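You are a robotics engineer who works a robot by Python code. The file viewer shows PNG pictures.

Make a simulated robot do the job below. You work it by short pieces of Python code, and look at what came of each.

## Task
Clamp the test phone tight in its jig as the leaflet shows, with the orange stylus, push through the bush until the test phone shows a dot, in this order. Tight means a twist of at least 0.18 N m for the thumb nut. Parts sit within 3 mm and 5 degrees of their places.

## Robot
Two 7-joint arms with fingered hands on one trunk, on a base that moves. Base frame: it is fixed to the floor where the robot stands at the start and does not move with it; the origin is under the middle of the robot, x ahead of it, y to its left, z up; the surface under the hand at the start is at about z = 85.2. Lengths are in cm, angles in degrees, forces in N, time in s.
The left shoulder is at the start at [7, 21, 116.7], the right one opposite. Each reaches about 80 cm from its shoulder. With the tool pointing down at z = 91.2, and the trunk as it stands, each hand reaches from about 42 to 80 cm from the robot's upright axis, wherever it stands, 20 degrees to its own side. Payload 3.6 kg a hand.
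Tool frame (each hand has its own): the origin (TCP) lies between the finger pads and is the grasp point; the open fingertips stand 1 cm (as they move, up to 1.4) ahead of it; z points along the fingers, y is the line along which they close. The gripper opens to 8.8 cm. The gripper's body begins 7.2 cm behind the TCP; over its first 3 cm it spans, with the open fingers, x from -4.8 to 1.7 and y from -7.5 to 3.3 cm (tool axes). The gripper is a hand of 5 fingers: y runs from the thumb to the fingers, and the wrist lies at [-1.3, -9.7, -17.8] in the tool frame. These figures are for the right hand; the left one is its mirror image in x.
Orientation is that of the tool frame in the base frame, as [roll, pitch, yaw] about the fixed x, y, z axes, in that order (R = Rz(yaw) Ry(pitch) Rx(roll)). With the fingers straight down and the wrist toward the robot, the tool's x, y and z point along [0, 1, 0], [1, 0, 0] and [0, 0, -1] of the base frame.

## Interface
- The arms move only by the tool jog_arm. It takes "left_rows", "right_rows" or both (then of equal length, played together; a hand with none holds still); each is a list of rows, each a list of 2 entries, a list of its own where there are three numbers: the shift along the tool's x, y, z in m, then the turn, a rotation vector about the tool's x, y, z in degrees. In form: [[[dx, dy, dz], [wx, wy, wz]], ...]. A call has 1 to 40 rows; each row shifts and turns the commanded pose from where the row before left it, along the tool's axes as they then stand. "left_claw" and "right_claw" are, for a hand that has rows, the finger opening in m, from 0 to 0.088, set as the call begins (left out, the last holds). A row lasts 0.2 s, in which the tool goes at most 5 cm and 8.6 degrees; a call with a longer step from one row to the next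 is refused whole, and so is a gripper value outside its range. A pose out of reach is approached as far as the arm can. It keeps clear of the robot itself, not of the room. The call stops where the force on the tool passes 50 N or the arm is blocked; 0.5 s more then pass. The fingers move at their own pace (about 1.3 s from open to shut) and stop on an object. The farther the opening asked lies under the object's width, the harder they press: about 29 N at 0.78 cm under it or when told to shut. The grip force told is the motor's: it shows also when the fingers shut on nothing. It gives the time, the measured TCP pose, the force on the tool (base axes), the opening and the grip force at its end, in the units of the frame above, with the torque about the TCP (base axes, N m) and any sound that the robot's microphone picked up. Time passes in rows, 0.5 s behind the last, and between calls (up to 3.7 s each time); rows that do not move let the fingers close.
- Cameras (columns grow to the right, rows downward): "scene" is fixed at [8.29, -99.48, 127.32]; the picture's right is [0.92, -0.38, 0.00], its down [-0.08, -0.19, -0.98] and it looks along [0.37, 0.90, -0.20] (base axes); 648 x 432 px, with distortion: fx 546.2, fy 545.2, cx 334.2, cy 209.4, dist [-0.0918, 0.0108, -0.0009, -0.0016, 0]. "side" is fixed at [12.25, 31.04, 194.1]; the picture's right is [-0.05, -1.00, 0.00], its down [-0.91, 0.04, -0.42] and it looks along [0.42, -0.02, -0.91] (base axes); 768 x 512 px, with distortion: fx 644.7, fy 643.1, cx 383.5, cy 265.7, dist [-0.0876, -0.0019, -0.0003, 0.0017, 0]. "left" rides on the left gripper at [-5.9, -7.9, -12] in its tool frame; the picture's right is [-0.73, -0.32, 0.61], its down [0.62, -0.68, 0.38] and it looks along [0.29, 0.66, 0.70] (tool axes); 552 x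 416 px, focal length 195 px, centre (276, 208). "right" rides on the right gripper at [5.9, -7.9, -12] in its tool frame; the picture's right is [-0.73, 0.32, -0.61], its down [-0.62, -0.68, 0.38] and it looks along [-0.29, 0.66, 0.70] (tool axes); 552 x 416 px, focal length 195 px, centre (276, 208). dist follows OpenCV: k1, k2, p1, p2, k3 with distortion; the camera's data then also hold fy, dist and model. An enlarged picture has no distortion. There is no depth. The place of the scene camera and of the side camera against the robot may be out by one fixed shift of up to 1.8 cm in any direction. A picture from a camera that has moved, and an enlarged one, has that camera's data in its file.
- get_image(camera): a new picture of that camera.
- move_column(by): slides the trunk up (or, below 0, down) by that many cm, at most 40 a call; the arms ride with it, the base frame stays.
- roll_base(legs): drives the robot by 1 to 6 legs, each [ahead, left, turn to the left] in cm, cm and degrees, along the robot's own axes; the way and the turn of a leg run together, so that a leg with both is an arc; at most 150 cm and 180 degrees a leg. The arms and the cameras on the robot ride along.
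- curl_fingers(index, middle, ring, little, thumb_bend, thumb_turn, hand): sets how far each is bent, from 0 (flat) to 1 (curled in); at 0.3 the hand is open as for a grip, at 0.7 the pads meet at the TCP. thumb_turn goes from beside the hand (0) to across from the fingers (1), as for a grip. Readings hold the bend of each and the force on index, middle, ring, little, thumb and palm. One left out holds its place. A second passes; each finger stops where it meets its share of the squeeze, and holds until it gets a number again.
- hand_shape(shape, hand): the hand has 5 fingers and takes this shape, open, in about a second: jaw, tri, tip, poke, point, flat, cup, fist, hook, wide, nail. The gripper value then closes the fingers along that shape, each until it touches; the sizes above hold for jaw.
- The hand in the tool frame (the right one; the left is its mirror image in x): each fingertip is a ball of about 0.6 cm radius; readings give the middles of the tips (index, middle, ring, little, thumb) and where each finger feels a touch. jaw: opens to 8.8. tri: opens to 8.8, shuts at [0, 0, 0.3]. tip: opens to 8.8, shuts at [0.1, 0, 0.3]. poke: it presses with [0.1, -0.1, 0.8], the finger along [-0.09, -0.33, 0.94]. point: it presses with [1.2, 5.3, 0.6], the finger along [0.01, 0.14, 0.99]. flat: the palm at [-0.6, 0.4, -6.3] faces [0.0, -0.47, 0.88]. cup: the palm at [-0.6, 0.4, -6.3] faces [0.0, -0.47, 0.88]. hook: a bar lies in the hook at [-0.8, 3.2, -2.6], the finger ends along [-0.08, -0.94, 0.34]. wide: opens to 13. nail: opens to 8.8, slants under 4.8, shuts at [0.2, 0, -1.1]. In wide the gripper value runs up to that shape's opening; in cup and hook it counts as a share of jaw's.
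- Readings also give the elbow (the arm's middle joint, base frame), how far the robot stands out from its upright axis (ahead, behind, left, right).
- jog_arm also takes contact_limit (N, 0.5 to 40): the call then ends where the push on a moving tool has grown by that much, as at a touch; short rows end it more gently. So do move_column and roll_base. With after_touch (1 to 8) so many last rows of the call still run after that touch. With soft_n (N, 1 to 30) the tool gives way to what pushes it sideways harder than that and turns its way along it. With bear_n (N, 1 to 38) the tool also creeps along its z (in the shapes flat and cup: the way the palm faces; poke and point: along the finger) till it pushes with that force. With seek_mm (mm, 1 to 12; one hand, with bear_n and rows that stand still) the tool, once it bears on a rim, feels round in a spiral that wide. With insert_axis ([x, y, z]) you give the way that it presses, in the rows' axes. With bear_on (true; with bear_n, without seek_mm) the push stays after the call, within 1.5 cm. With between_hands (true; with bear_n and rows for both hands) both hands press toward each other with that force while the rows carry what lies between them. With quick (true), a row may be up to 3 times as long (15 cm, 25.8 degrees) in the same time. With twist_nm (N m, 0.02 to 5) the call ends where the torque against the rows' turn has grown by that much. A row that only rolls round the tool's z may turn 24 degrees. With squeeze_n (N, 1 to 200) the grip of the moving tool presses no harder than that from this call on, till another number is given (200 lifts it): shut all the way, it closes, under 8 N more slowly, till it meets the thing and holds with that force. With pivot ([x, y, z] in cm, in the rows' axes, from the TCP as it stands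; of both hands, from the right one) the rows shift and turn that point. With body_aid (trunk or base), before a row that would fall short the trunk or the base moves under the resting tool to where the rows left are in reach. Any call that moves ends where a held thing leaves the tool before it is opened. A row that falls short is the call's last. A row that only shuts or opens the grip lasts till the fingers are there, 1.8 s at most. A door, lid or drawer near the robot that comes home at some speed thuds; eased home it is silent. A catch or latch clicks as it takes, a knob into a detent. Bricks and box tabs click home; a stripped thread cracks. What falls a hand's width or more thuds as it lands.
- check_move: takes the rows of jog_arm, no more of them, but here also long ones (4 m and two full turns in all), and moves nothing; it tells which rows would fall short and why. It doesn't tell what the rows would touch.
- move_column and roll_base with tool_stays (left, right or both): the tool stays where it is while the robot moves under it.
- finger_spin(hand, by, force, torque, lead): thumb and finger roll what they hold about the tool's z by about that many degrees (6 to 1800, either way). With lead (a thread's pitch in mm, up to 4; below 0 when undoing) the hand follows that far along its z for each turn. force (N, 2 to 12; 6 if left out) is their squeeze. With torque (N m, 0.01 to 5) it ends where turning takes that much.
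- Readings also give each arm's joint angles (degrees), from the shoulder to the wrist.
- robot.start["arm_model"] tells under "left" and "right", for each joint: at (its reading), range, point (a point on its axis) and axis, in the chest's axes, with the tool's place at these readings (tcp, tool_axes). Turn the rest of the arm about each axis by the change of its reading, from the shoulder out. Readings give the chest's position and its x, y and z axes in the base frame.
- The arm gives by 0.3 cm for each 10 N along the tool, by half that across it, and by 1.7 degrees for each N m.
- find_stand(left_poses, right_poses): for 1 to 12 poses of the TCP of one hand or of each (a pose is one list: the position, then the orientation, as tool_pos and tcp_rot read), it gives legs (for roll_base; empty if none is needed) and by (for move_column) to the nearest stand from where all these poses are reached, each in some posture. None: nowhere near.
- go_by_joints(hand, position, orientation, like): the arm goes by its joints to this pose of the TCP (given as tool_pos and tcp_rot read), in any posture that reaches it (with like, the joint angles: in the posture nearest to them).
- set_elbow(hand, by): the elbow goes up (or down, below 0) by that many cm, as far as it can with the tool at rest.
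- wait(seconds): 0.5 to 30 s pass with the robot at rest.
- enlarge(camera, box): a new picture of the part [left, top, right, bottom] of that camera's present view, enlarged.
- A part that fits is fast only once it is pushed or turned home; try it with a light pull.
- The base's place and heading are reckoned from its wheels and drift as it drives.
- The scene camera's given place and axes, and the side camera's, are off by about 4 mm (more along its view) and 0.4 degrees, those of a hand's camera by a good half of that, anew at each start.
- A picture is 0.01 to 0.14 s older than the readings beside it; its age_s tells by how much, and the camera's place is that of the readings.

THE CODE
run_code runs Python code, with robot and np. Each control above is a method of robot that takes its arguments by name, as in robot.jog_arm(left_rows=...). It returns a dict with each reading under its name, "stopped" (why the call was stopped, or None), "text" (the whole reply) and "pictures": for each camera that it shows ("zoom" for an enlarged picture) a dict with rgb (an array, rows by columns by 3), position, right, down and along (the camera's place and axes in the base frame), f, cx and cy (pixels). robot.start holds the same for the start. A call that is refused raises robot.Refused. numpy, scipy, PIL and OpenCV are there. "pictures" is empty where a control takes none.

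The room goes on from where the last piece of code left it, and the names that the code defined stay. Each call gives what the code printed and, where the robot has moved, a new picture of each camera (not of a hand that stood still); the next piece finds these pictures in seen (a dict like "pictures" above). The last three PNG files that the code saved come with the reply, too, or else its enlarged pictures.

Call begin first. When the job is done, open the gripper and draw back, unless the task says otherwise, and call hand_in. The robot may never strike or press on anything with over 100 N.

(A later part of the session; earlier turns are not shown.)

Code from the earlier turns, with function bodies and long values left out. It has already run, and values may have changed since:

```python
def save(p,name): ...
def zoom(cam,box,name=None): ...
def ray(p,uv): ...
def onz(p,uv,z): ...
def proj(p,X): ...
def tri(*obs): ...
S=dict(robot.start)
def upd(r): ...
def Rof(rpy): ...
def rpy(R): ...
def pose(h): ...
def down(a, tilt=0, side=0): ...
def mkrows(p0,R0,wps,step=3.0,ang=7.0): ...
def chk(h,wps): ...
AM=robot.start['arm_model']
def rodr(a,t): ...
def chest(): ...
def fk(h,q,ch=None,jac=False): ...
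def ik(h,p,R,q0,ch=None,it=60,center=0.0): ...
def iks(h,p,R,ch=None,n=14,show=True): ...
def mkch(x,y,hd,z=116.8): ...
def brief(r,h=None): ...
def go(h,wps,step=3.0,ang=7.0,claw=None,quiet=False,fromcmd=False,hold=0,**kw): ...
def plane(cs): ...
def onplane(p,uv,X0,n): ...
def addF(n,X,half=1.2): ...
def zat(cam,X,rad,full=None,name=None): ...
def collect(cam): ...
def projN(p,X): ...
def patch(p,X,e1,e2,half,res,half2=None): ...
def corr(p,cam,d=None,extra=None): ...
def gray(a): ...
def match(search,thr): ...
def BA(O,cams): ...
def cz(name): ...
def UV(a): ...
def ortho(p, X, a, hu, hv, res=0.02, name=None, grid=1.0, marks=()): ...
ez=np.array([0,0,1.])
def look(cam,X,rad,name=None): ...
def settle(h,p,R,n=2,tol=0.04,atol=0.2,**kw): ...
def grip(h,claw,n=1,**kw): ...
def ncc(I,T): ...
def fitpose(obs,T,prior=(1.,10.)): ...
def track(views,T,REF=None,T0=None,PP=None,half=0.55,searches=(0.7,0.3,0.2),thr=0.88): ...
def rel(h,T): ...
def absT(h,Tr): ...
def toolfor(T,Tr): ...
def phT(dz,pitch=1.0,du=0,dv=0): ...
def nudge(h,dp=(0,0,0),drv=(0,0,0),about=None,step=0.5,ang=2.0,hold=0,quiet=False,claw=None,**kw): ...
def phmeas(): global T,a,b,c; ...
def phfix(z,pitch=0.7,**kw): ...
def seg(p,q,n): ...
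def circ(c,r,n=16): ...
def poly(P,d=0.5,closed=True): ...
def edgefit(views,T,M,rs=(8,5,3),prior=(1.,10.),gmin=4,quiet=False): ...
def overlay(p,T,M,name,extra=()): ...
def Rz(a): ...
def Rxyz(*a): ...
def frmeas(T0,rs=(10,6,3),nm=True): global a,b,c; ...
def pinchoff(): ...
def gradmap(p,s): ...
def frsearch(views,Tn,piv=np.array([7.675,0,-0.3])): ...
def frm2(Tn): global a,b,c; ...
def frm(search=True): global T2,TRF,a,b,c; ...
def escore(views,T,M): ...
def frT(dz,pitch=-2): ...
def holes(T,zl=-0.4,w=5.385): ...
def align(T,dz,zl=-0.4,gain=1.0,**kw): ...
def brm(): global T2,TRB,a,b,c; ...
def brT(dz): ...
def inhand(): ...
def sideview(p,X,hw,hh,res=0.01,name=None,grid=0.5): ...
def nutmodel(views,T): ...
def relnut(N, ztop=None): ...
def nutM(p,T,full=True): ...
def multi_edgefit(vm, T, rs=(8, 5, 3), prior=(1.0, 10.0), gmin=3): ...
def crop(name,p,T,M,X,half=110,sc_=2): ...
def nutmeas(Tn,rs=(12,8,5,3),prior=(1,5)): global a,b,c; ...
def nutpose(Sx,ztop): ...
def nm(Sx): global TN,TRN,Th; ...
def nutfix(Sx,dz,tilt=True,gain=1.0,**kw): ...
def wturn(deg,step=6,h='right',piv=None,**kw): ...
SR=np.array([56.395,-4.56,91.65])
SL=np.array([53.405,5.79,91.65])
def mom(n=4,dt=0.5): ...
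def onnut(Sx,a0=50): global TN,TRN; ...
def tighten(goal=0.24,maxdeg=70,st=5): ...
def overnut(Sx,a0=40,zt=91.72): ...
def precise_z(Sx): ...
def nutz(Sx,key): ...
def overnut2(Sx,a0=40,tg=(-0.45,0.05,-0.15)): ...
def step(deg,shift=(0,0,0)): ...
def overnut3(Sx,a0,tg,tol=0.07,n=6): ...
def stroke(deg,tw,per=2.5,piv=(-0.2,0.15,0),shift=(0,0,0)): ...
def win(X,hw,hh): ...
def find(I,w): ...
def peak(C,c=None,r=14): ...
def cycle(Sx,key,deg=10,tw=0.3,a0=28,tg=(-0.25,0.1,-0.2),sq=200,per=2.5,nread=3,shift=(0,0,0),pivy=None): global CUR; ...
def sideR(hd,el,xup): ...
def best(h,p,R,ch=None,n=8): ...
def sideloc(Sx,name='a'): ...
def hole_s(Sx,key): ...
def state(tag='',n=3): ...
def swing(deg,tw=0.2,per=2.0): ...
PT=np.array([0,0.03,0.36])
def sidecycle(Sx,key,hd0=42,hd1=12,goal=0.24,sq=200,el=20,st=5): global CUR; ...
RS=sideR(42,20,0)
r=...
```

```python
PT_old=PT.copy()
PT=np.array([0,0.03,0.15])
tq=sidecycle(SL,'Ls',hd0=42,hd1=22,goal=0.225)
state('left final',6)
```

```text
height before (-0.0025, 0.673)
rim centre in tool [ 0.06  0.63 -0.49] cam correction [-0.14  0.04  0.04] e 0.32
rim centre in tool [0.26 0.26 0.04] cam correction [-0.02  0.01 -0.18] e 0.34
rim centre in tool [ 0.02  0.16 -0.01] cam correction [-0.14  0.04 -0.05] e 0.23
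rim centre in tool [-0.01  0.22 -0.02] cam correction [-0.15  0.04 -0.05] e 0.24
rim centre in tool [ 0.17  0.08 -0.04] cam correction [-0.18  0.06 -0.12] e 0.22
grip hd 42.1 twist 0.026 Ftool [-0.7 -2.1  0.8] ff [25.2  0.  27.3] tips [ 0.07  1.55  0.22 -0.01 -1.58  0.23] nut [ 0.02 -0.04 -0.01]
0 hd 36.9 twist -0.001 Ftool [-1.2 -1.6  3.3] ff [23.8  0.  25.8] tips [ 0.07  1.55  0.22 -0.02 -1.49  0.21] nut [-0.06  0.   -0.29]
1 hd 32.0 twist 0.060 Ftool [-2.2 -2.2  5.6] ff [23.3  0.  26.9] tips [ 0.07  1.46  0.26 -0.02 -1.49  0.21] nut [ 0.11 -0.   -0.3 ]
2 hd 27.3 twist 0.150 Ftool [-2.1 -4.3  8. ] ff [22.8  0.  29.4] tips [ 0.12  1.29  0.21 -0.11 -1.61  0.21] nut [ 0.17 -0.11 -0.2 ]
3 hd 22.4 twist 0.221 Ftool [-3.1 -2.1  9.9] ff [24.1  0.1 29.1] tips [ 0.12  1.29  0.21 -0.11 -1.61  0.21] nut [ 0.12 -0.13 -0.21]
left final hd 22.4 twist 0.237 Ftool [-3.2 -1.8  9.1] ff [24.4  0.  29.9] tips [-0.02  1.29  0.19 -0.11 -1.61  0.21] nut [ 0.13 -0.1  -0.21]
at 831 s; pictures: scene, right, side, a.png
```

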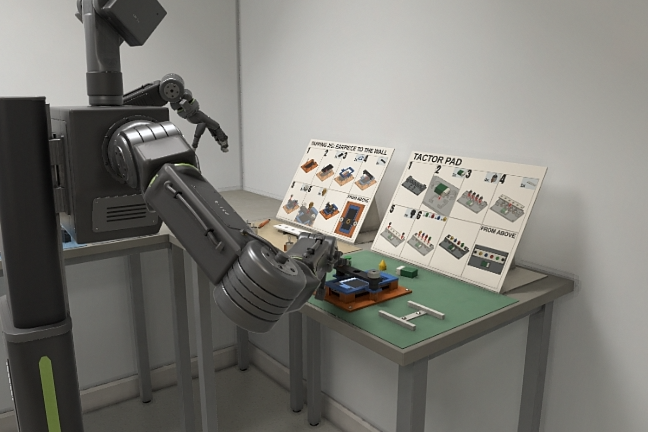

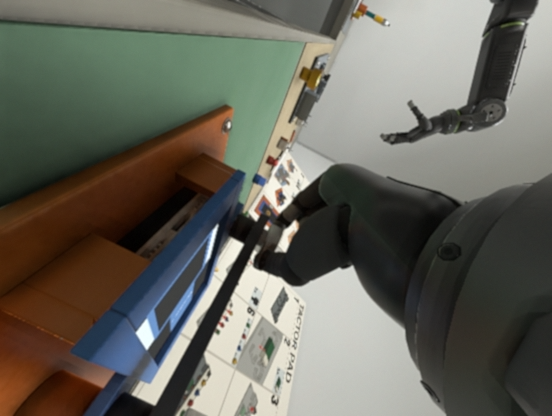

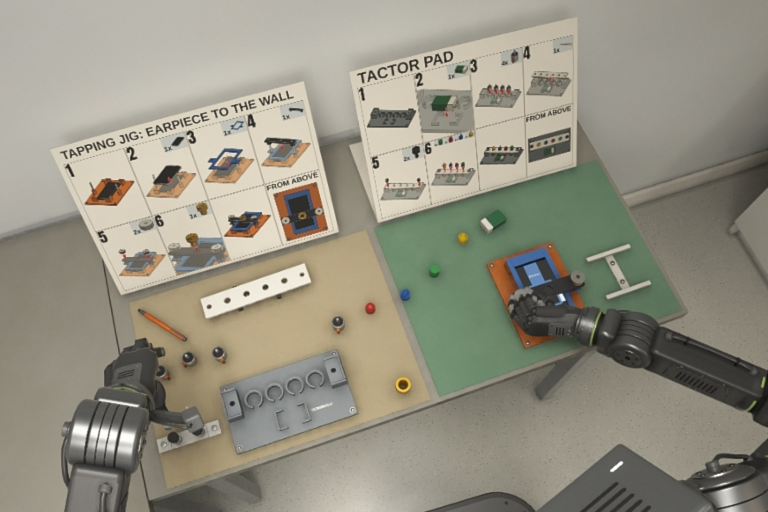

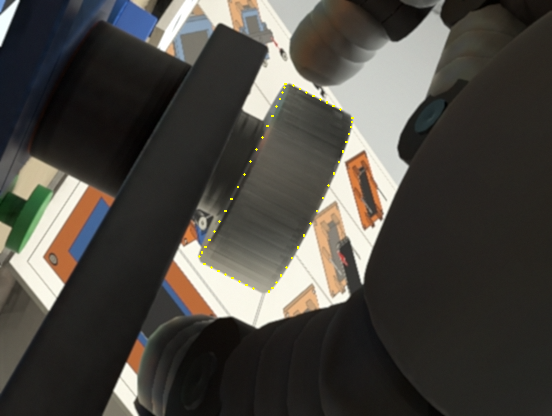

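```python
PT=PT_old
r=upd(robot.jog_arm(right_rows=[[[0,0,0],[0,0,0]]]*6,right_claw=0.045)); brief(r,'right')
r=nudge('right',(0,0,5),step=0.6,contact_limit=6)
r=nudge('right',(-3,0,10),step=2)
B0=np.array([40.05,26.91,87.0])
a=look('side',B0,3,'a'); b=look('scene',B0,3,'b')
z=robot.enlarge(camera='side',box=[160,185,340,305]); 
from PIL import Image
Image.fromarray(z['pictures']['zoom']['rgb']).save('c.png')
```

```text
right p [53.39, 5.97, 91.45] rot [-179.4, 70.1, -157.0] F [-0.5, 0.4, 0.1] M [0.03, -0.04, 0.02] open 4.52 grip 0.1 ff [0.0, 0.0, 0.0, 0.0, 0.0, 0.0]
  > right joints allow a turn about the tool's z of: [180.0, -90.0]
right p [53.43, 5.8, 96.38] rot [-179.4, 70.1, -157.1] F [0.0, -0.1, 0.0] M [0.0, 0.02, 0.01] open 4.52 grip 0.0 ff [0.0, 0.1, 0.0, 0.1, 0.0, 0.1]
  > right joints allow a turn about the tool's z of: [100.0, -140.0]
right p [50.07, 5.68, 106.45] rot [-179.4, 70.1, -157.1] F [0.7, 0.3, 0.5] M [-0.04, -0.01, 0.01] open 4.52 grip 0.1 ff [0.1, 0.0, 0.0, 0.0, 0.1, 0.1]
  > right joints allow a turn about the tool's z of: [10.0, -160.0]
at 838 s; pictures: scene, right, side, a.png, b.png, c.png
```

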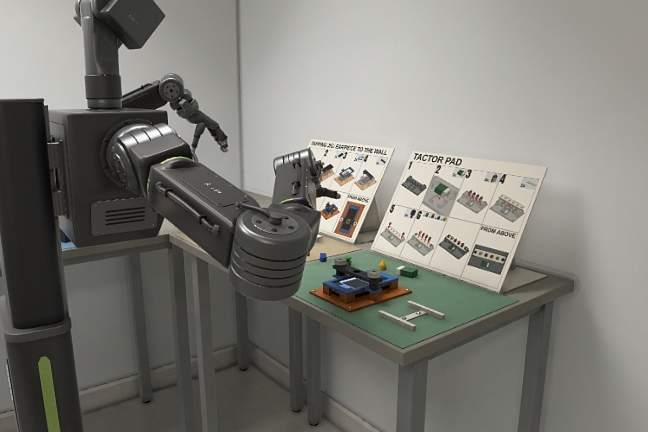

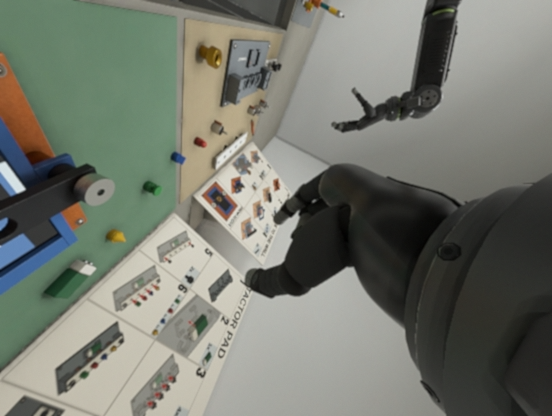

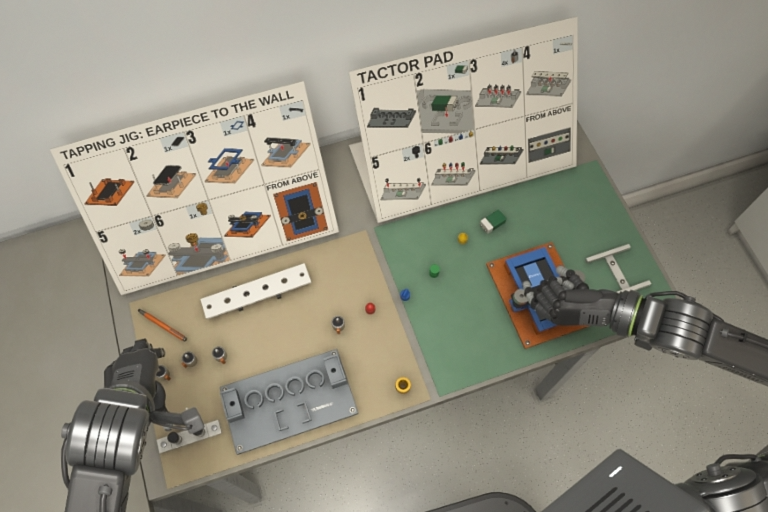

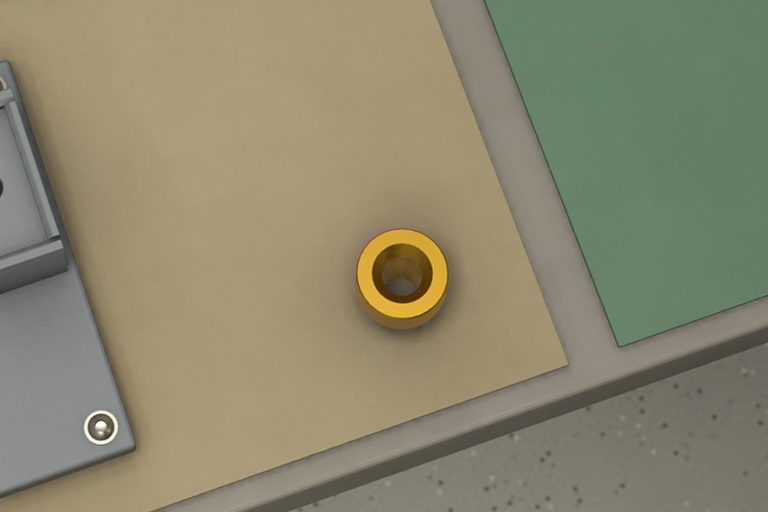

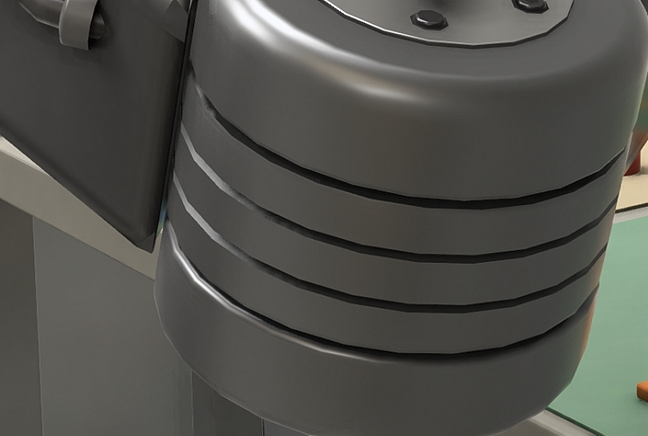

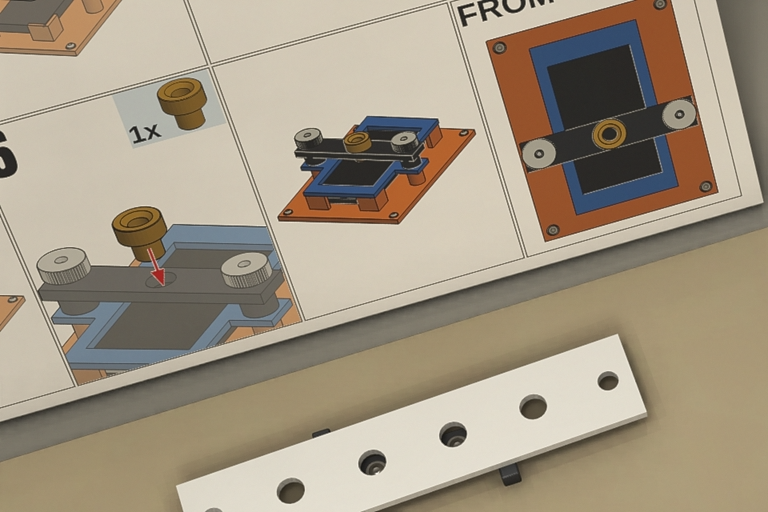

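```python
HC=np.array([54.89,0.60,90.55])
for a_ in [0,20,40,60,80,100]:
    print(a_,'pick',best('right',[40.05,26.91,87.9],down(a_))[:1],'place',best('right',[54.89,0.6,91.4],down(a_))[:1])
print(S['right_joint angles'])
```

```text
0 pick [([112.0, -14.0, -127.0, 110.0, -111.0, 70.0, -38.0], 9, [39.0, 7.0, 126.0])] place [([106.0, 54.0, -124.0, 125.0, -135.0, 68.0, -82.0], 13, [39.0, -27.0, 121.0])]
20 pick [([109.0, -5.0, -126.0, 115.0, -126.0, 66.0, -52.0], 15, [42.0, 3.0, 125.0])] place [([84.0, 64.0, -98.0, 125.0, -134.0, 61.0, -114.0], 19, [36.0, -31.0, 115.0])]
40 pick [([102.0, 6.0, -122.0, 118.0, -137.0, 61.0, -74.0], 20, [44.0, -2.0, 121.0])] place [([75.0, 67.0, -87.0, 121.0, -121.0, 51.0, -145.0], 23, [34.0, -32.0, 113.0])]
60 pick [([90.0, 17.0, -112.0, 118.0, -138.0, 54.0, -107.0], 26, [45.0, -8.0, 116.0])] place [([-48.0, 140.0, 14.0, 114.0, -28.0, 4.0, 134.0], 7, [38.0, -23.0, 131.0])]
80 pick [([89.0, 21.0, -110.0, 114.0, -125.0, 41.0, -138.0], 30, [45.0, -10.0, 115.0])] place [([64.0, 64.0, -71.0, 106.0, -83.0, 56.0, 147.0], 25, [35.0, -31.0, 110.0])]
100 pick [] place [([-59.0, 136.0, 28.0, 97.0, -17.0, 39.0, 88.0], 7, [39.0, -23.0, 127.0])]
[15.4, 71.5, -16.8, 143.5, 61.4, -31.2, -60.5]
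at 838 s; pictures: none, as the robot has not moved
```

```python
print(np.array(AM['right']['range']).T)
for a_ in [10,20,30,40,60,80]:
    out=[]
    for p_ in ([40.05,26.91,87.9],[40.05,26.91,100],[54.89,0.6,100],[54.89,0.6,91.4]):
        q,e,m=ik('right',np.array(p_),down(a_),[110,40,-108,108,70,-55,60],center=10,it=90)
        out.append((q.round(0).tolist(),round(e,2),round(m),fk('right',q)[2][3].round(0).tolist()))
    print(a_); [print('   ',o) for o in out]
```

```text
[[ -66.  -23. -147.    2. -164.  -81. -172.]
 [ 170.  147.  147.  144.  164.   81.  172.]]
10
    ([110.0, -9.0, -127.0, 113.0, 61.0, -69.0, 135.0], np.float64(0.0), 12, [41.0, 5.0, 126.0])
    ([133.0, -5.0, -120.0, 117.0, 82.0, -62.0, 125.0], np.float64(0.0), 18, [36.0, 2.0, 136.0])
    ([118.0, 59.0, -121.0, 127.0, 61.0, -65.0, 79.0], np.float64(0.0), 16, [36.0, -29.0, 124.0])
    ([99.0, 59.0, -117.0, 125.0, 44.0, -63.0, 84.0], np.float64(0.0), 18, [37.0, -29.0, 118.0])
20
    ([108.0, -5.0, -126.0, 115.0, 54.0, -67.0, 128.0], np.float64(0.0), 14, [42.0, 3.0, 125.0])
    ([130.0, -1.0, -119.0, 119.0, 75.0, -60.0, 118.0], np.float64(0.0), 21, [37.0, -0.0, 135.0])
    ([113.0, 63.0, -115.0, 127.0, 63.0, -61.0, 64.0], np.float64(0.0), 17, [35.0, -31.0, 122.0])
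    ([95.0, 63.0, -111.0, 125.0, 46.0, -57.0, 70.0], np.float64(0.0), 19, [36.0, -30.0, 117.0])
30
    ([105.0, 1.0, -124.0, 117.0, 47.0, -64.0, 117.0], np.float64(0.0), 17, [43.0, 0.0, 123.0])
    ([127.0, 4.0, -118.0, 121.0, 70.0, -57.0, 109.0], np.float64(0.0), 23, [39.0, -2.0, 134.0])
    ([109.0, 66.0, -110.0, 125.0, 68.0, -57.0, 49.0], np.float64(0.0), 19, [34.0, -32.0, 121.0])
    ([92.0, 65.0, -107.0, 123.0, 51.0, -51.0, 55.0], np.float64(0.0), 21, [35.0, -31.0, 116.0])
40
    ([101.0, 7.0, -121.0, 118.0, 43.0, -61.0, 105.0], np.float64(0.0), 20, [44.0, -3.0, 121.0])
    ([123.0, 9.0, -116.0, 122.0, 66.0, -55.0, 98.0], np.float64(0.0), 22, [41.0, -5.0, 132.0])
    ([106.0, 68.0, -107.0, 122.0, 75.0, -53.0, 34.0], np.float64(0.0), 22, [34.0, -32.0, 120.0])
    ([90.0, 67.0, -105.0, 121.0, 60.0, -46.0, 39.0], np.float64(0.0), 23, [35.0, -32.0, 116.0])
60
    ([91.0, 17.0, -113.0, 118.0, 42.0, -53.0, 74.0], np.float64(0.0), 26, [45.0, -8.0, 116.0])
    ([114.0, 17.0, -110.0, 122.0, 66.0, -49.0, 71.0], np.float64(0.0), 22, [43.0, -9.0, 128.0])
    ([104.0, 68.0, -104.0, 116.0, 94.0, -49.0, -0.0], np.float64(0.0), 28, [34.0, -32.0, 119.0])
    ([90.0, 67.0, -104.0, 114.0, 84.0, -40.0, 1.0], np.float64(0.0), 30, [35.0, -32.0, 116.0])
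80
    ([87.0, 21.0, -108.0, 114.0, 55.0, -43.0, 40.0], np.float64(0.0), 30, [45.0, -10.0, 114.0])
    ([107.0, 22.0, -105.0, 118.0, 79.0, -43.0, 37.0], np.float64(0.0), 26, [44.0, -11.0, 125.0])
    ([103.0, 65.0, -104.0, 108.0, 113.0, -54.0, -33.0], np.float64(0.0), 27, [35.0, -31.0, 119.0])
    ([89.0, 64.0, -103.0, 106.0, 107.0, -45.0, -36.0], np.float64(0.0), 36, [36.0, -31.0, 116.0])
at 838 s; pictures: none, as the robot has not moved
```

```python
q0=np.array(S['right_joint angles']); 
pt=np.array([44,8,106.]); q1,e,m=ik('right',pt,down(45),[115,45,-108,120,70,-52,50],center=10,it=90); print(q1,e,m)
for s_ in np.linspace(0,1,9):
    o=fk('right',q0+(q1-q0)*s_); print(round(s_,2),o[0].round(0),'z axis',o[1][:,2].round(1),'elbow',o[2][3].round(0),'wrist',o[2][5].round(0))
```

```text
[ 125.92   57.4  -111.9   139.65   78.95  -57.86   55.8 ] 2.3319880869851987e-14 4.350503438686189
0.0 [ 50.   6. 106.] z axis [ 0.9  0.4 -0.3] elbow [ 26. -35. 107.] wrist [ 39. -10. 114.]
0.12 [ 49.   8. 106.] z axis [ 0.8  0.4 -0.5] elbow [ 29. -34. 108.] wrist [ 39.  -8. 115.]
0.25 [ 47.  10. 106.] z axis [ 0.7  0.4 -0.6] elbow [ 31. -33. 109.] wrist [ 39.  -6. 116.]
0.38 [ 46.  11. 106.] z axis [ 0.5  0.4 -0.8] elbow [ 33. -32. 110.] wrist [ 39.  -4. 117.]
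0.5 [ 44.  12. 106.] z axis [ 0.4  0.3 -0.9] elbow [ 35. -31. 113.] wrist [ 39.  -3. 119.]
0.62 [ 43.  12. 106.] z axis [ 0.3  0.2 -0.9] elbow [ 36. -30. 116.] wrist [ 39.  -1. 120.]
0.75 [ 43.  12. 105.] z axis [ 0.2  0.1 -1. ] elbow [ 37. -29. 119.] wrist [ 38.  -0. 121.]
0.88 [ 43.  10. 105.] z axis [ 0.1  0.1 -1. ] elbow [ 37. -29. 123.] wrist [ 38.   0. 122.]
1.0 [ 44.   8. 106.] z axis [-0. -0. -1.] elbow [ 35. -29. 127.] wrist [ 38.   0. 124.]
at 838 s; pictures: none, as the robot has not moved
```

```python
pt=np.array([46,12,104.]); q1,e,m=ik('right',pt,down(45),[115,45,-108,120,70,-52,50],center=10,it=90); print(q1,e,m)
r=upd(robot.go_by_joints(hand='right',position=pt.tolist(),orientation=[float(v) for v in rpy(down(45))],like=[float(v) for v in q1])); brief(r,'right'); print(S['right_joint angles'])
a=look('side',B0,3,'a'); b=look('scene',B0,3,'b'); c=look('right',B0,3,'c')
```

```text
[ 121.15   47.74 -112.73  133.42   73.19  -55.     61.36] 2.3891459155079255e-14 10.582046895363277
right p [45.87, 12.03, 103.98] rot [-179.9, 0.0, 134.9] F [0.2, -0.5, -0.4] M [-0.02, -0.02, 0.0] open 4.51 grip 0.1 ff [0.1, 0.0, 0.0, 0.1, 0.0, 0.0]
[117.9, 49.1, -109.1, 134.1, 72.5, -57.4, 60.8]
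at 841 s; pictures: scene, right, side, a.png, b.png, c.png
```

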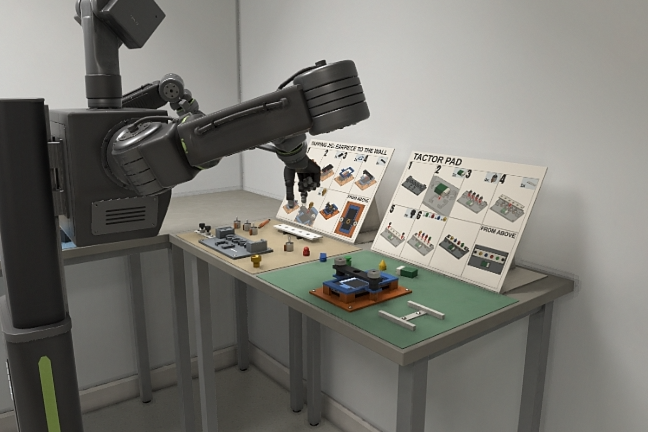

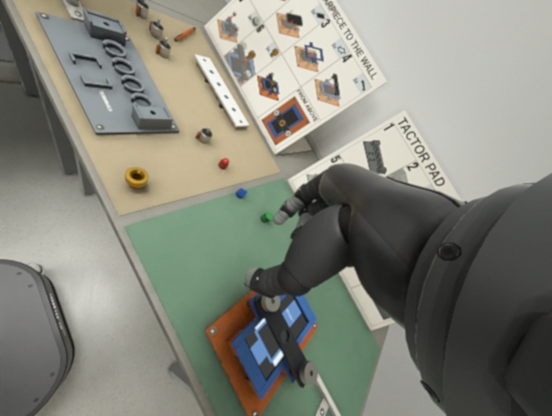

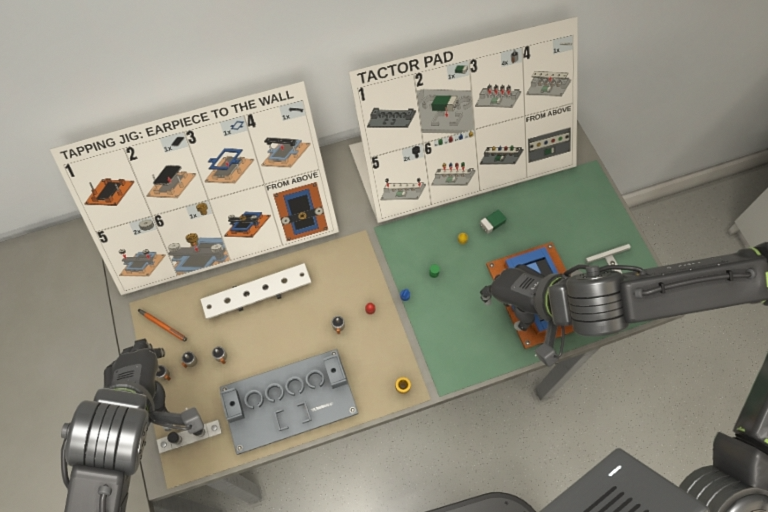

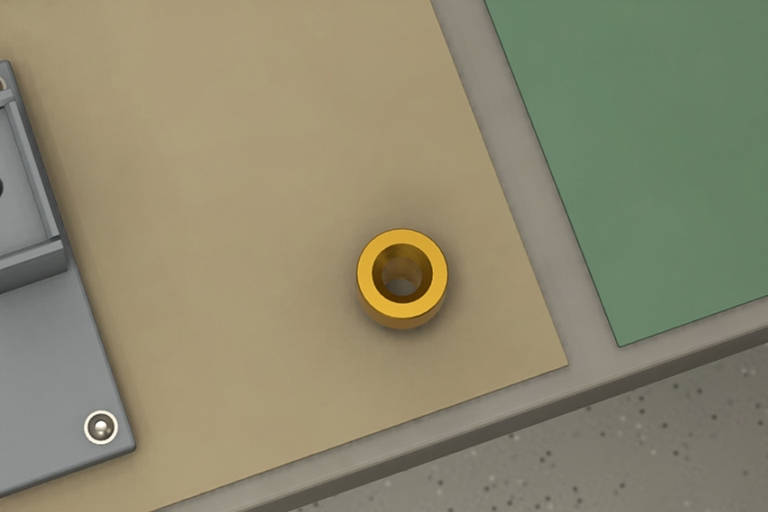

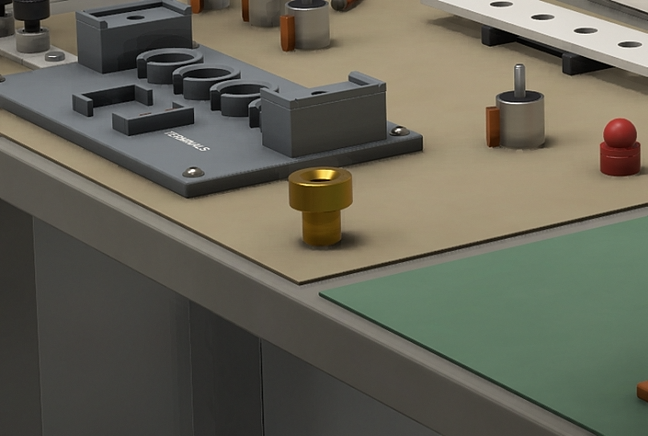

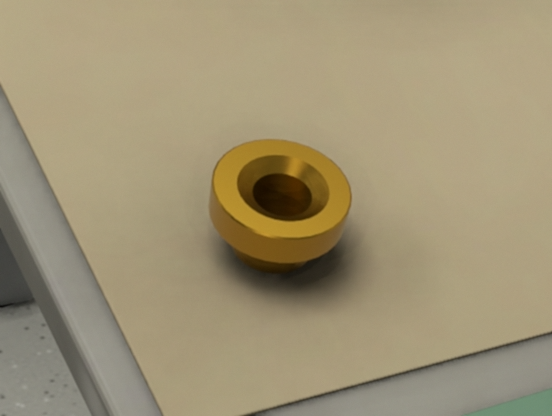

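```python
Bt=tri([(a,402.5,273.5),(b,321,176),(c,283,187)]) if False else None
for p_,n in ((a,'side'),(b,'scene'),(c,'right')):
    d=(B0-p_['position'])@p_['along']; print(n,'cm/px',d/p_['f'])
```

```text
side cm/px 0.02824749842282333
scene cm/px 0.041011608335254385
right cm/px 0.023223096625913722
at 841 s; pictures: none, as the robot has not moved
```

```python
Bt,res_=tri((a,(402.5,273.5)),(b,(321,176))); print(Bt,res_)
i1=sideview(b,Bt-ez*1.4,2,2,res=0.008); i2=ortho(a,Bt,0,2,2,res=0.008,grid=0.5); i3=ortho(c,Bt,0,2,2,res=0.008,grid=0.5)
Image.fromarray(np.hstack([np.array(i) for i in (i1,i2,i3)])).save('a.png')
```

```text
[40.06 26.88 88.1 ] [0.04 0.04]
at 841 s; pictures: a.png
```

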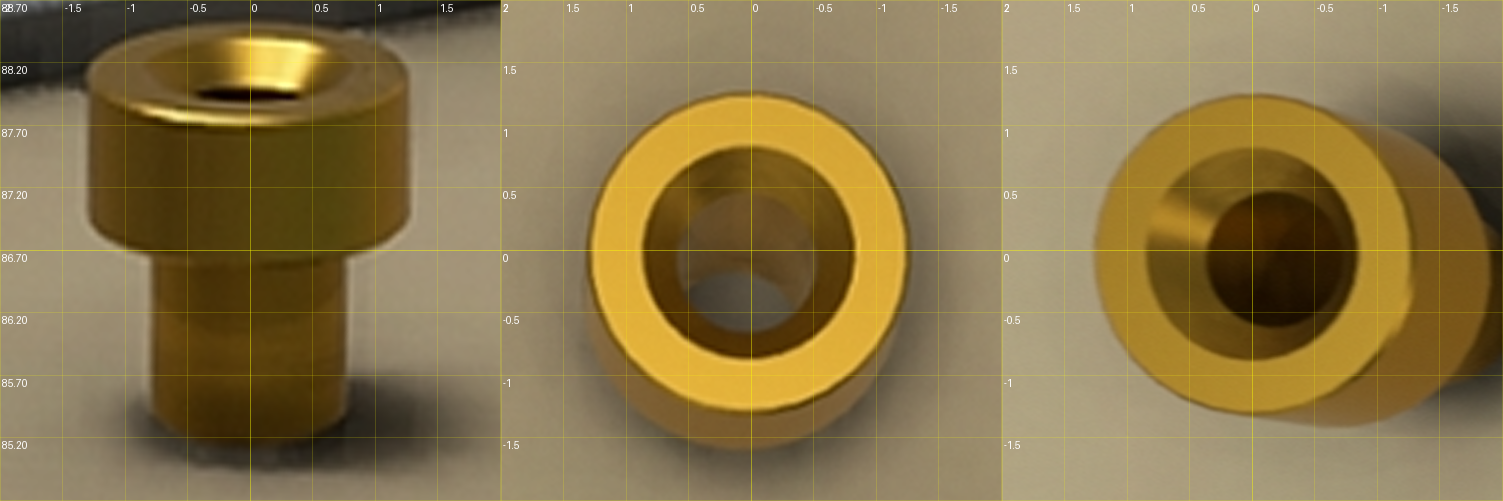

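```python
Bt=np.array([40.04,26.90,88.1])
def bushM(p,T,top=True,shank=True):
    vd=T[1].T@(T[0]-p['position']); vh=vd*[1,1,0]; vh/=np.linalg.norm(vh); s_=np.array([-vh[1],vh[0],0]); el=np.degrees(np.arctan2(-vd[2],np.hypot(vd[0],vd[1])))
    M=[]
    if top: M+=circ((0,0,0),1.27,36)+circ((0,0,0),0.85,24)
    M+=[m for m in circ((0,0,-1.1),1.28,36) if m[0]@vh<-0.3]
    if el<60:
        for k in(-1,1):
            M+=seg(k*s_*1.28-ez*0.1,k*s_*1.28-ez*1.0,6)
            z0=1.1+np.tan(np.radians(max(el,0)))*1.02+0.05
            if shank and z0<2.4: M+=seg(k*s_*0.785-ez*z0,k*s_*0.785-ez*2.6,8)
        if shank and el<50: M+=[m for m in circ((0,0,-2.7),0.78,24) if m[0]@vh<-0.2]
    return M
RB=down(50)
r=go('right',[(np.r_[Bt[:2],100],RB),(np.r_[Bt[:2],91.0],RB)],step=2,ang=4,claw=4.0)
Tb=(Bt,np.eye(3))
a=look('right',Bt-ez,3)
Th,e=multi_edgefit([(a,bushM(a,Tb))],Tb,rs=(16,8,4),prior=(0.3,0.5)); overlay(a,Th,bushM(a,Th),'a'); print(Th[0],e,rel('right',Th)[0])
```

```text
right p [40.16, 26.91, 91.08] rot [179.9, 0.0, 140.2] F [-0.7, 0.3, -0.2] M [0.01, -0.02, 0.0] open 3.89 grip 0.0 ff [0.0, 0.1, 0.0, 0.1, 0.1, 0.0]
  > right joints allow a turn about the tool's z of: [90.0, -40.0]
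[39.84 26.95 88.18] 0.41536873064006463 [ 0.27 -0.18  2.9 ]
at 845 s; pictures: scene, right, side, a.png
```

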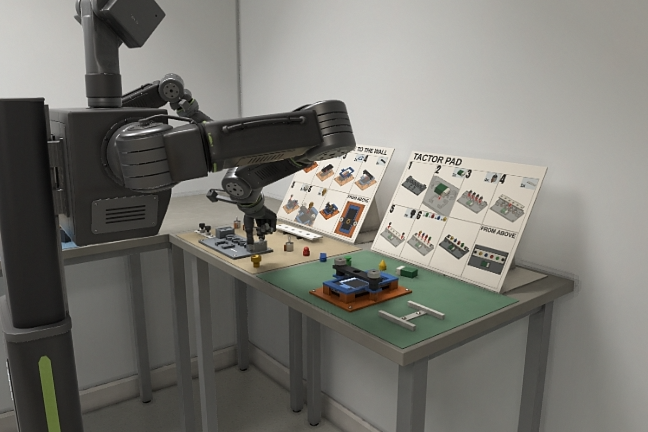

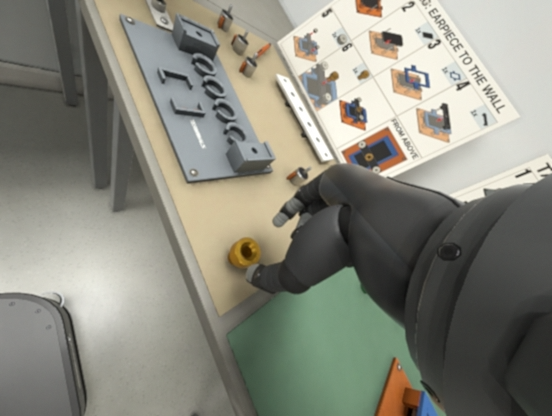

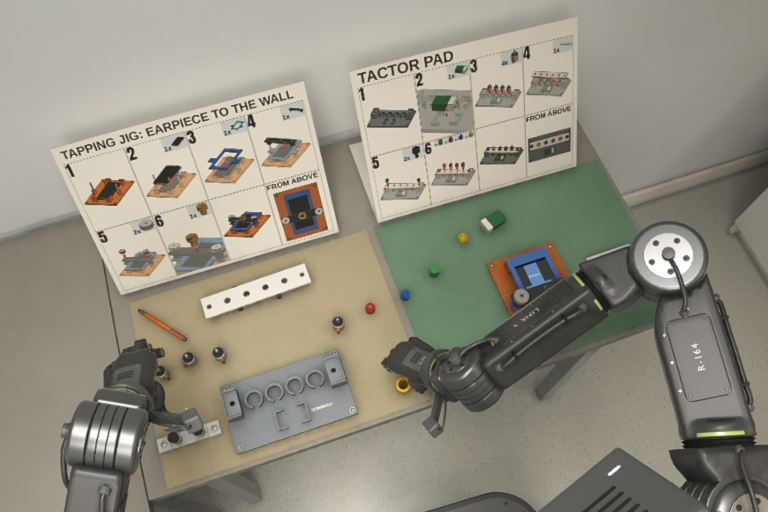

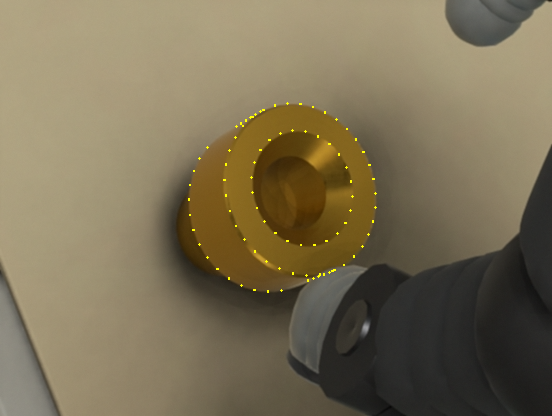

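```python
def bushrel(zfix=88.1,T0=None,name='a'):
    T0=(Bt,np.eye(3)) if T0 is None else T0
    a=look('right',T0[0]-ez*0.7,3); M=bushM(a,T0)
    Th,e=multi_edgefit([(a,M)],T0,rs=(16,8,4),prior=(0.3,0.5)); overlay(a,Th,M,name)
    X=Th[0]
    if zfix is not None:
        d=X-a['position']; X=a['position']+d*(zfix-a['position'][2])/d[2]
    p0,R0=pose('right'); o=R0.T@(X-p0); print('bush top in tool',o,'free fit',R0.T@(Th[0]-p0),'e',round(e,2)); return o
o=bushrel()
r=nudge('right',RB@(o-[0,0.03,1.3]),step=0.4,contact_limit=3)
o=bushrel()
r=nudge('right',RB@((o-[0,0.03,-0.25])*[0.7,0.7,1]),step=0.3,contact_limit=3)
o=bushrel()
b=look('scene',Bt,3,'b')
```

```text
bush top in tool [ 0.24 -0.14  2.98] free fit [ 0.26 -0.18  2.91] e 0.43
right p [39.8, 27.06, 89.18] rot [179.9, 0.0, 140.3] F [-0.1, -0.4, 0.1] M [0.03, 0.0, 0.0] open 3.89 grip 0.0 ff [0.0, 0.1, 0.1, 0.0, 0.1, 0.0]
  > right joints allow a turn about the tool's z of: [90.0, -40.0]
bush top in tool [-0.21  0.06  1.08] free fit [-0.15 -0.03  0.94] e 0.54
right p [39.97, 26.82, 88.12] rot [179.9, 0.0, 140.2] F [-0.2, 0.0, 0.1] M [0.01, 0.02, -0.03] open 3.89 grip 0.0 ff [0.0, 0.0, 0.1, 0.1, 0.1, 0.0]
  > right joints allow a turn about the tool's z of: [90.0, -50.0]
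bush top in tool [0.1  0.07 0.02] free fit [ 0.19 -0.06 -0.18] e 0.43
at 848 s; pictures: scene, right, side, a.png, b.png
```

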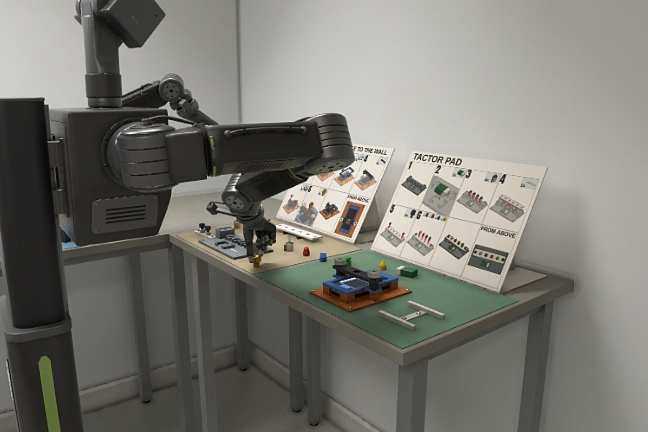

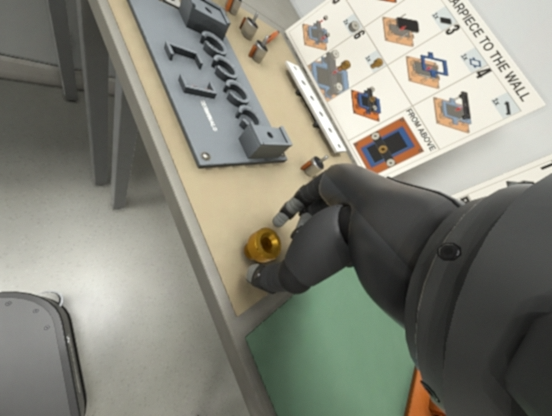

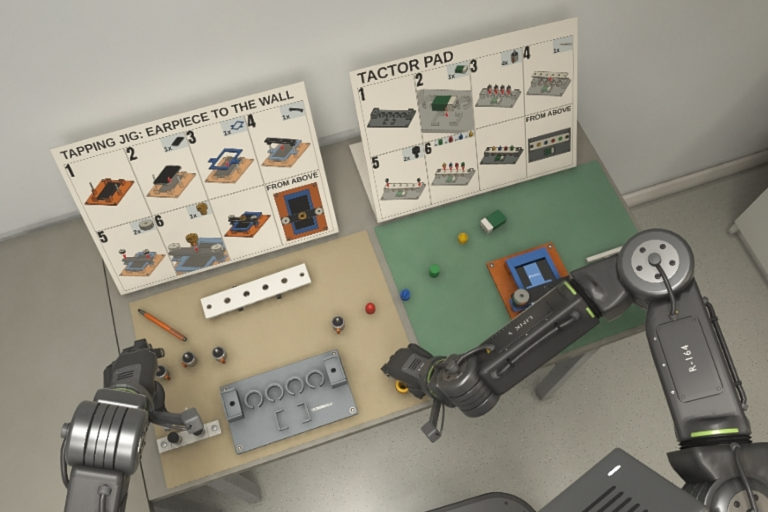

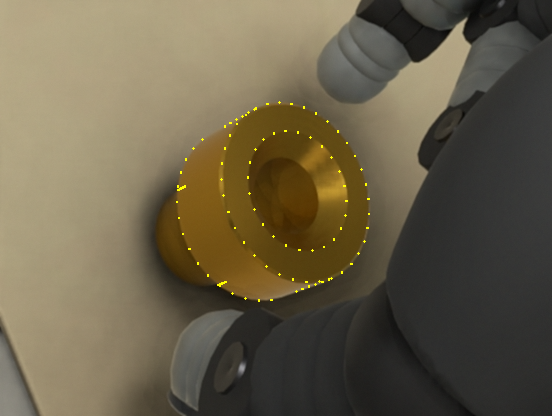

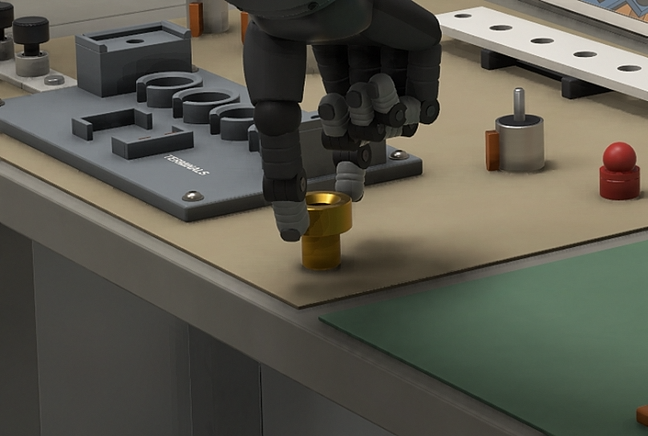

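```python
for i in range(4):
    r=nudge('right',RB@((o-[0,0.03,-0.2])*0.6),step=0.3,quiet=True)
    o=bushrel()
    if abs(o[0])<0.08 and abs(o[1]-0.03)<0.12 and abs(o[2]+0.2)<0.13: break
r=grip('right',0,n=8,squeeze_n=5)
o=bushrel()
b=look('scene',Bt,3,'b')
```

```text
bush top in tool [0.1  0.09 0.03] free fit [0.11 0.08 0.01] e 0.43
bush top in tool [-0.13 -0.01 -0.34] free fit [-0.12 -0.03 -0.37] e 0.83
bush top in tool [ 0.02  0.   -0.1 ] free fit [ 0.11 -0.12 -0.29] e 0.51
right p [39.99, 27.0, 88.0] rot [179.9, 0.0, 140.2] F [0.2, 0.2, -0.5] M [-0.01, 0.01, -0.02] open 1.96 grip 4.9 ff [5.0, 0.0, 0.0, 0.0, 4.9, 0.0]
  > right joints allow a turn about the tool's z of: [90.0, -50.0]
[[0.06, 1.56, 0.44], [-0.72, -0.33, -4.79], [-2.02, -0.55, -5.33], [-3.06, -0.59, -5.68], [-0.06, -1.91, 0.22]]
bush top in tool [ 0.02 -0.1  -0.1 ] free fit [ 0.11 -0.22 -0.29] e 0.61
at 852 s; pictures: scene, right, side, a.png, b.png
```

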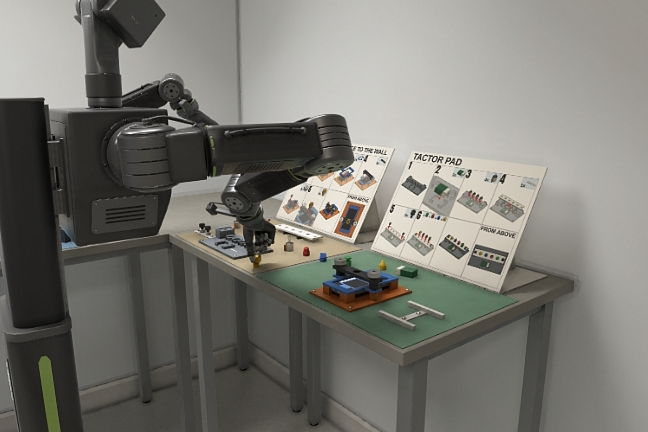

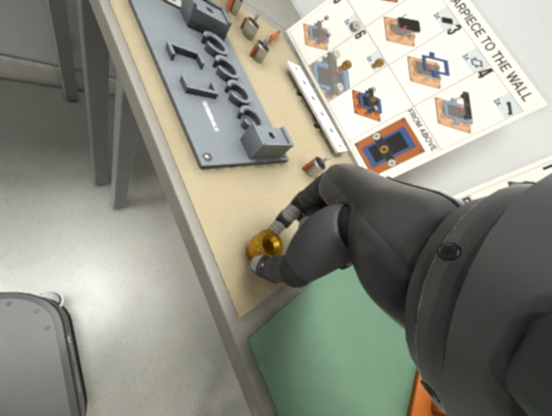

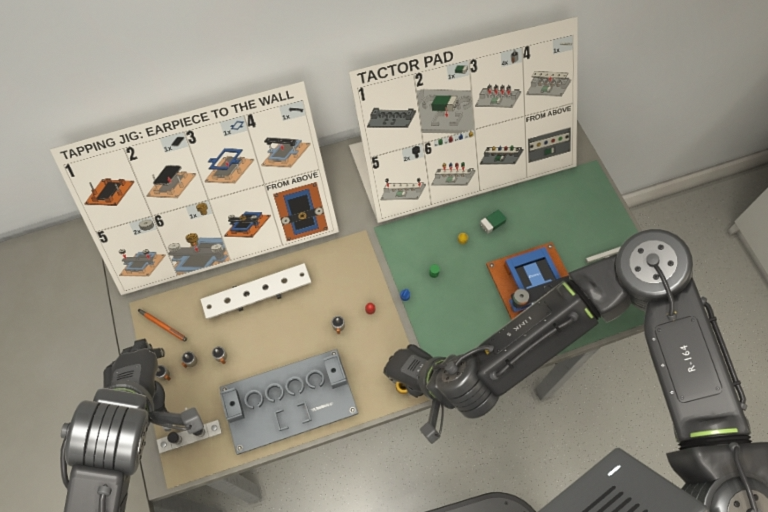

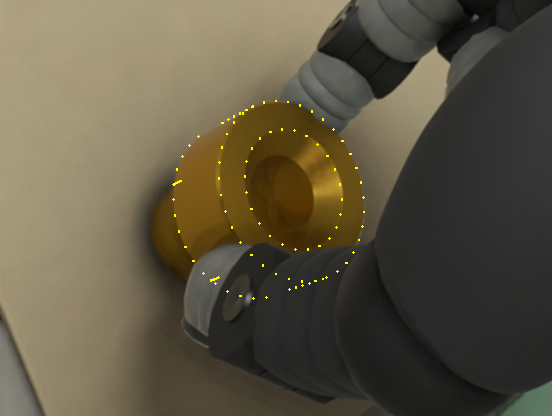

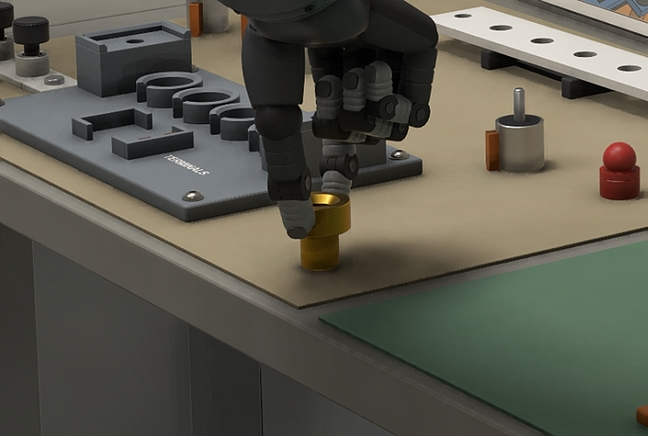

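```python
r=grip('right',0,n=4,squeeze_n=11)
r=nudge('right',(0,0,3),step=0.5)
print(S['right_fingertips'],S['right_finger forces'])
def bushmeas(Tn,rs=(12,8,5,3),prior=(1,5),side=True):
    global a,b,c
    b=look('scene',Tn[0]-ez*1.3,1); c=look('side',Tn[0],1); a=look('right',Tn[0]-ez,3)
    Th,eh=multi_edgefit([(a,bushM(a,Tn))],Tn,rs=(16,8,4),prior=(0.3,8))
    vm=[(b,bushM(b,Tn))]+([(c,bushM(c,Tn))] if side else [])
    T,e=multi_edgefit(vm,(Tn[0],Th[1]),rs=rs,prior=(0.5,1))
    Image.fromarray(np.hstack([crop('',b,T,bushM(b,T),T[0]-ez*1.8,90,2),crop('',c,T,bushM(c,T),T[0]-ez,90,2),crop('',a,Th,bushM(a,Th),Th[0]-ez,180,1)])).save('a.png')
    print('top',T[0],'foot',T[0]-2.7*T[1][:,2],'axis',T[1][:,2]*57.3,'e',round(e,2),'| hand: in tool',rel('right',Th)[0],'top',Th[0],'axis',Th[1][:,2]*57.3,'e',round(eh,2))
    return T,Th
Br=(np.array([0.06,-0.15,-0.2]),RB.T)
T,Th=bushmeas(absT('right',Br),side=False)
```

```text
right p [39.99, 27.0, 88.0] rot [179.9, 0.0, 140.2] F [0.5, -0.4, 0.0] M [-0.01, -0.03, 0.02] open 1.89 grip 11.2 ff [10.1, 0.0, 0.1, 0.0, 10.2, 0.0]
  > right joints allow a turn about the tool's z of: [90.0, -50.0]
[[0.11, 1.52, 0.31], [-0.68, -0.22, -4.94], [-2.01, -0.45, -5.57], [-3.09, -0.5, -5.85], [0.12, -1.83, 0.19]]
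right p [40.0, 26.85, 90.87] rot [179.9, 0.0, 140.2] F [-0.5, -0.2, -0.1] M [0.0, 0.01, -0.01] open 1.88 grip 10.8 ff [10.3, 0.1, 0.0, 0.0, 10.1, 0.0]
  > right joints allow a turn about the tool's z of: [90.0, -40.0]
[[0.11, 1.52, 0.31], [-0.68, -0.22, -4.94], [-2.01, -0.45, -5.57], [-3.09, -0.5, -5.85], [0.12, -1.83, 0.19]] [10.3, 0.1, 0.0, 0.0, 10.1, 0.0]
top [39.53 25.21 91.44] foot [39.49 25.16 88.74] axis [ 0.68  1.17 57.28] e 0.82 | hand: in tool [ 0.16 -0.21 -0.13] top [39.75 26.79 91.  ] axis [ 1.08 -0.59 57.29] e 0.69
at 854 s; pictures: scene, right, side, a.png
```

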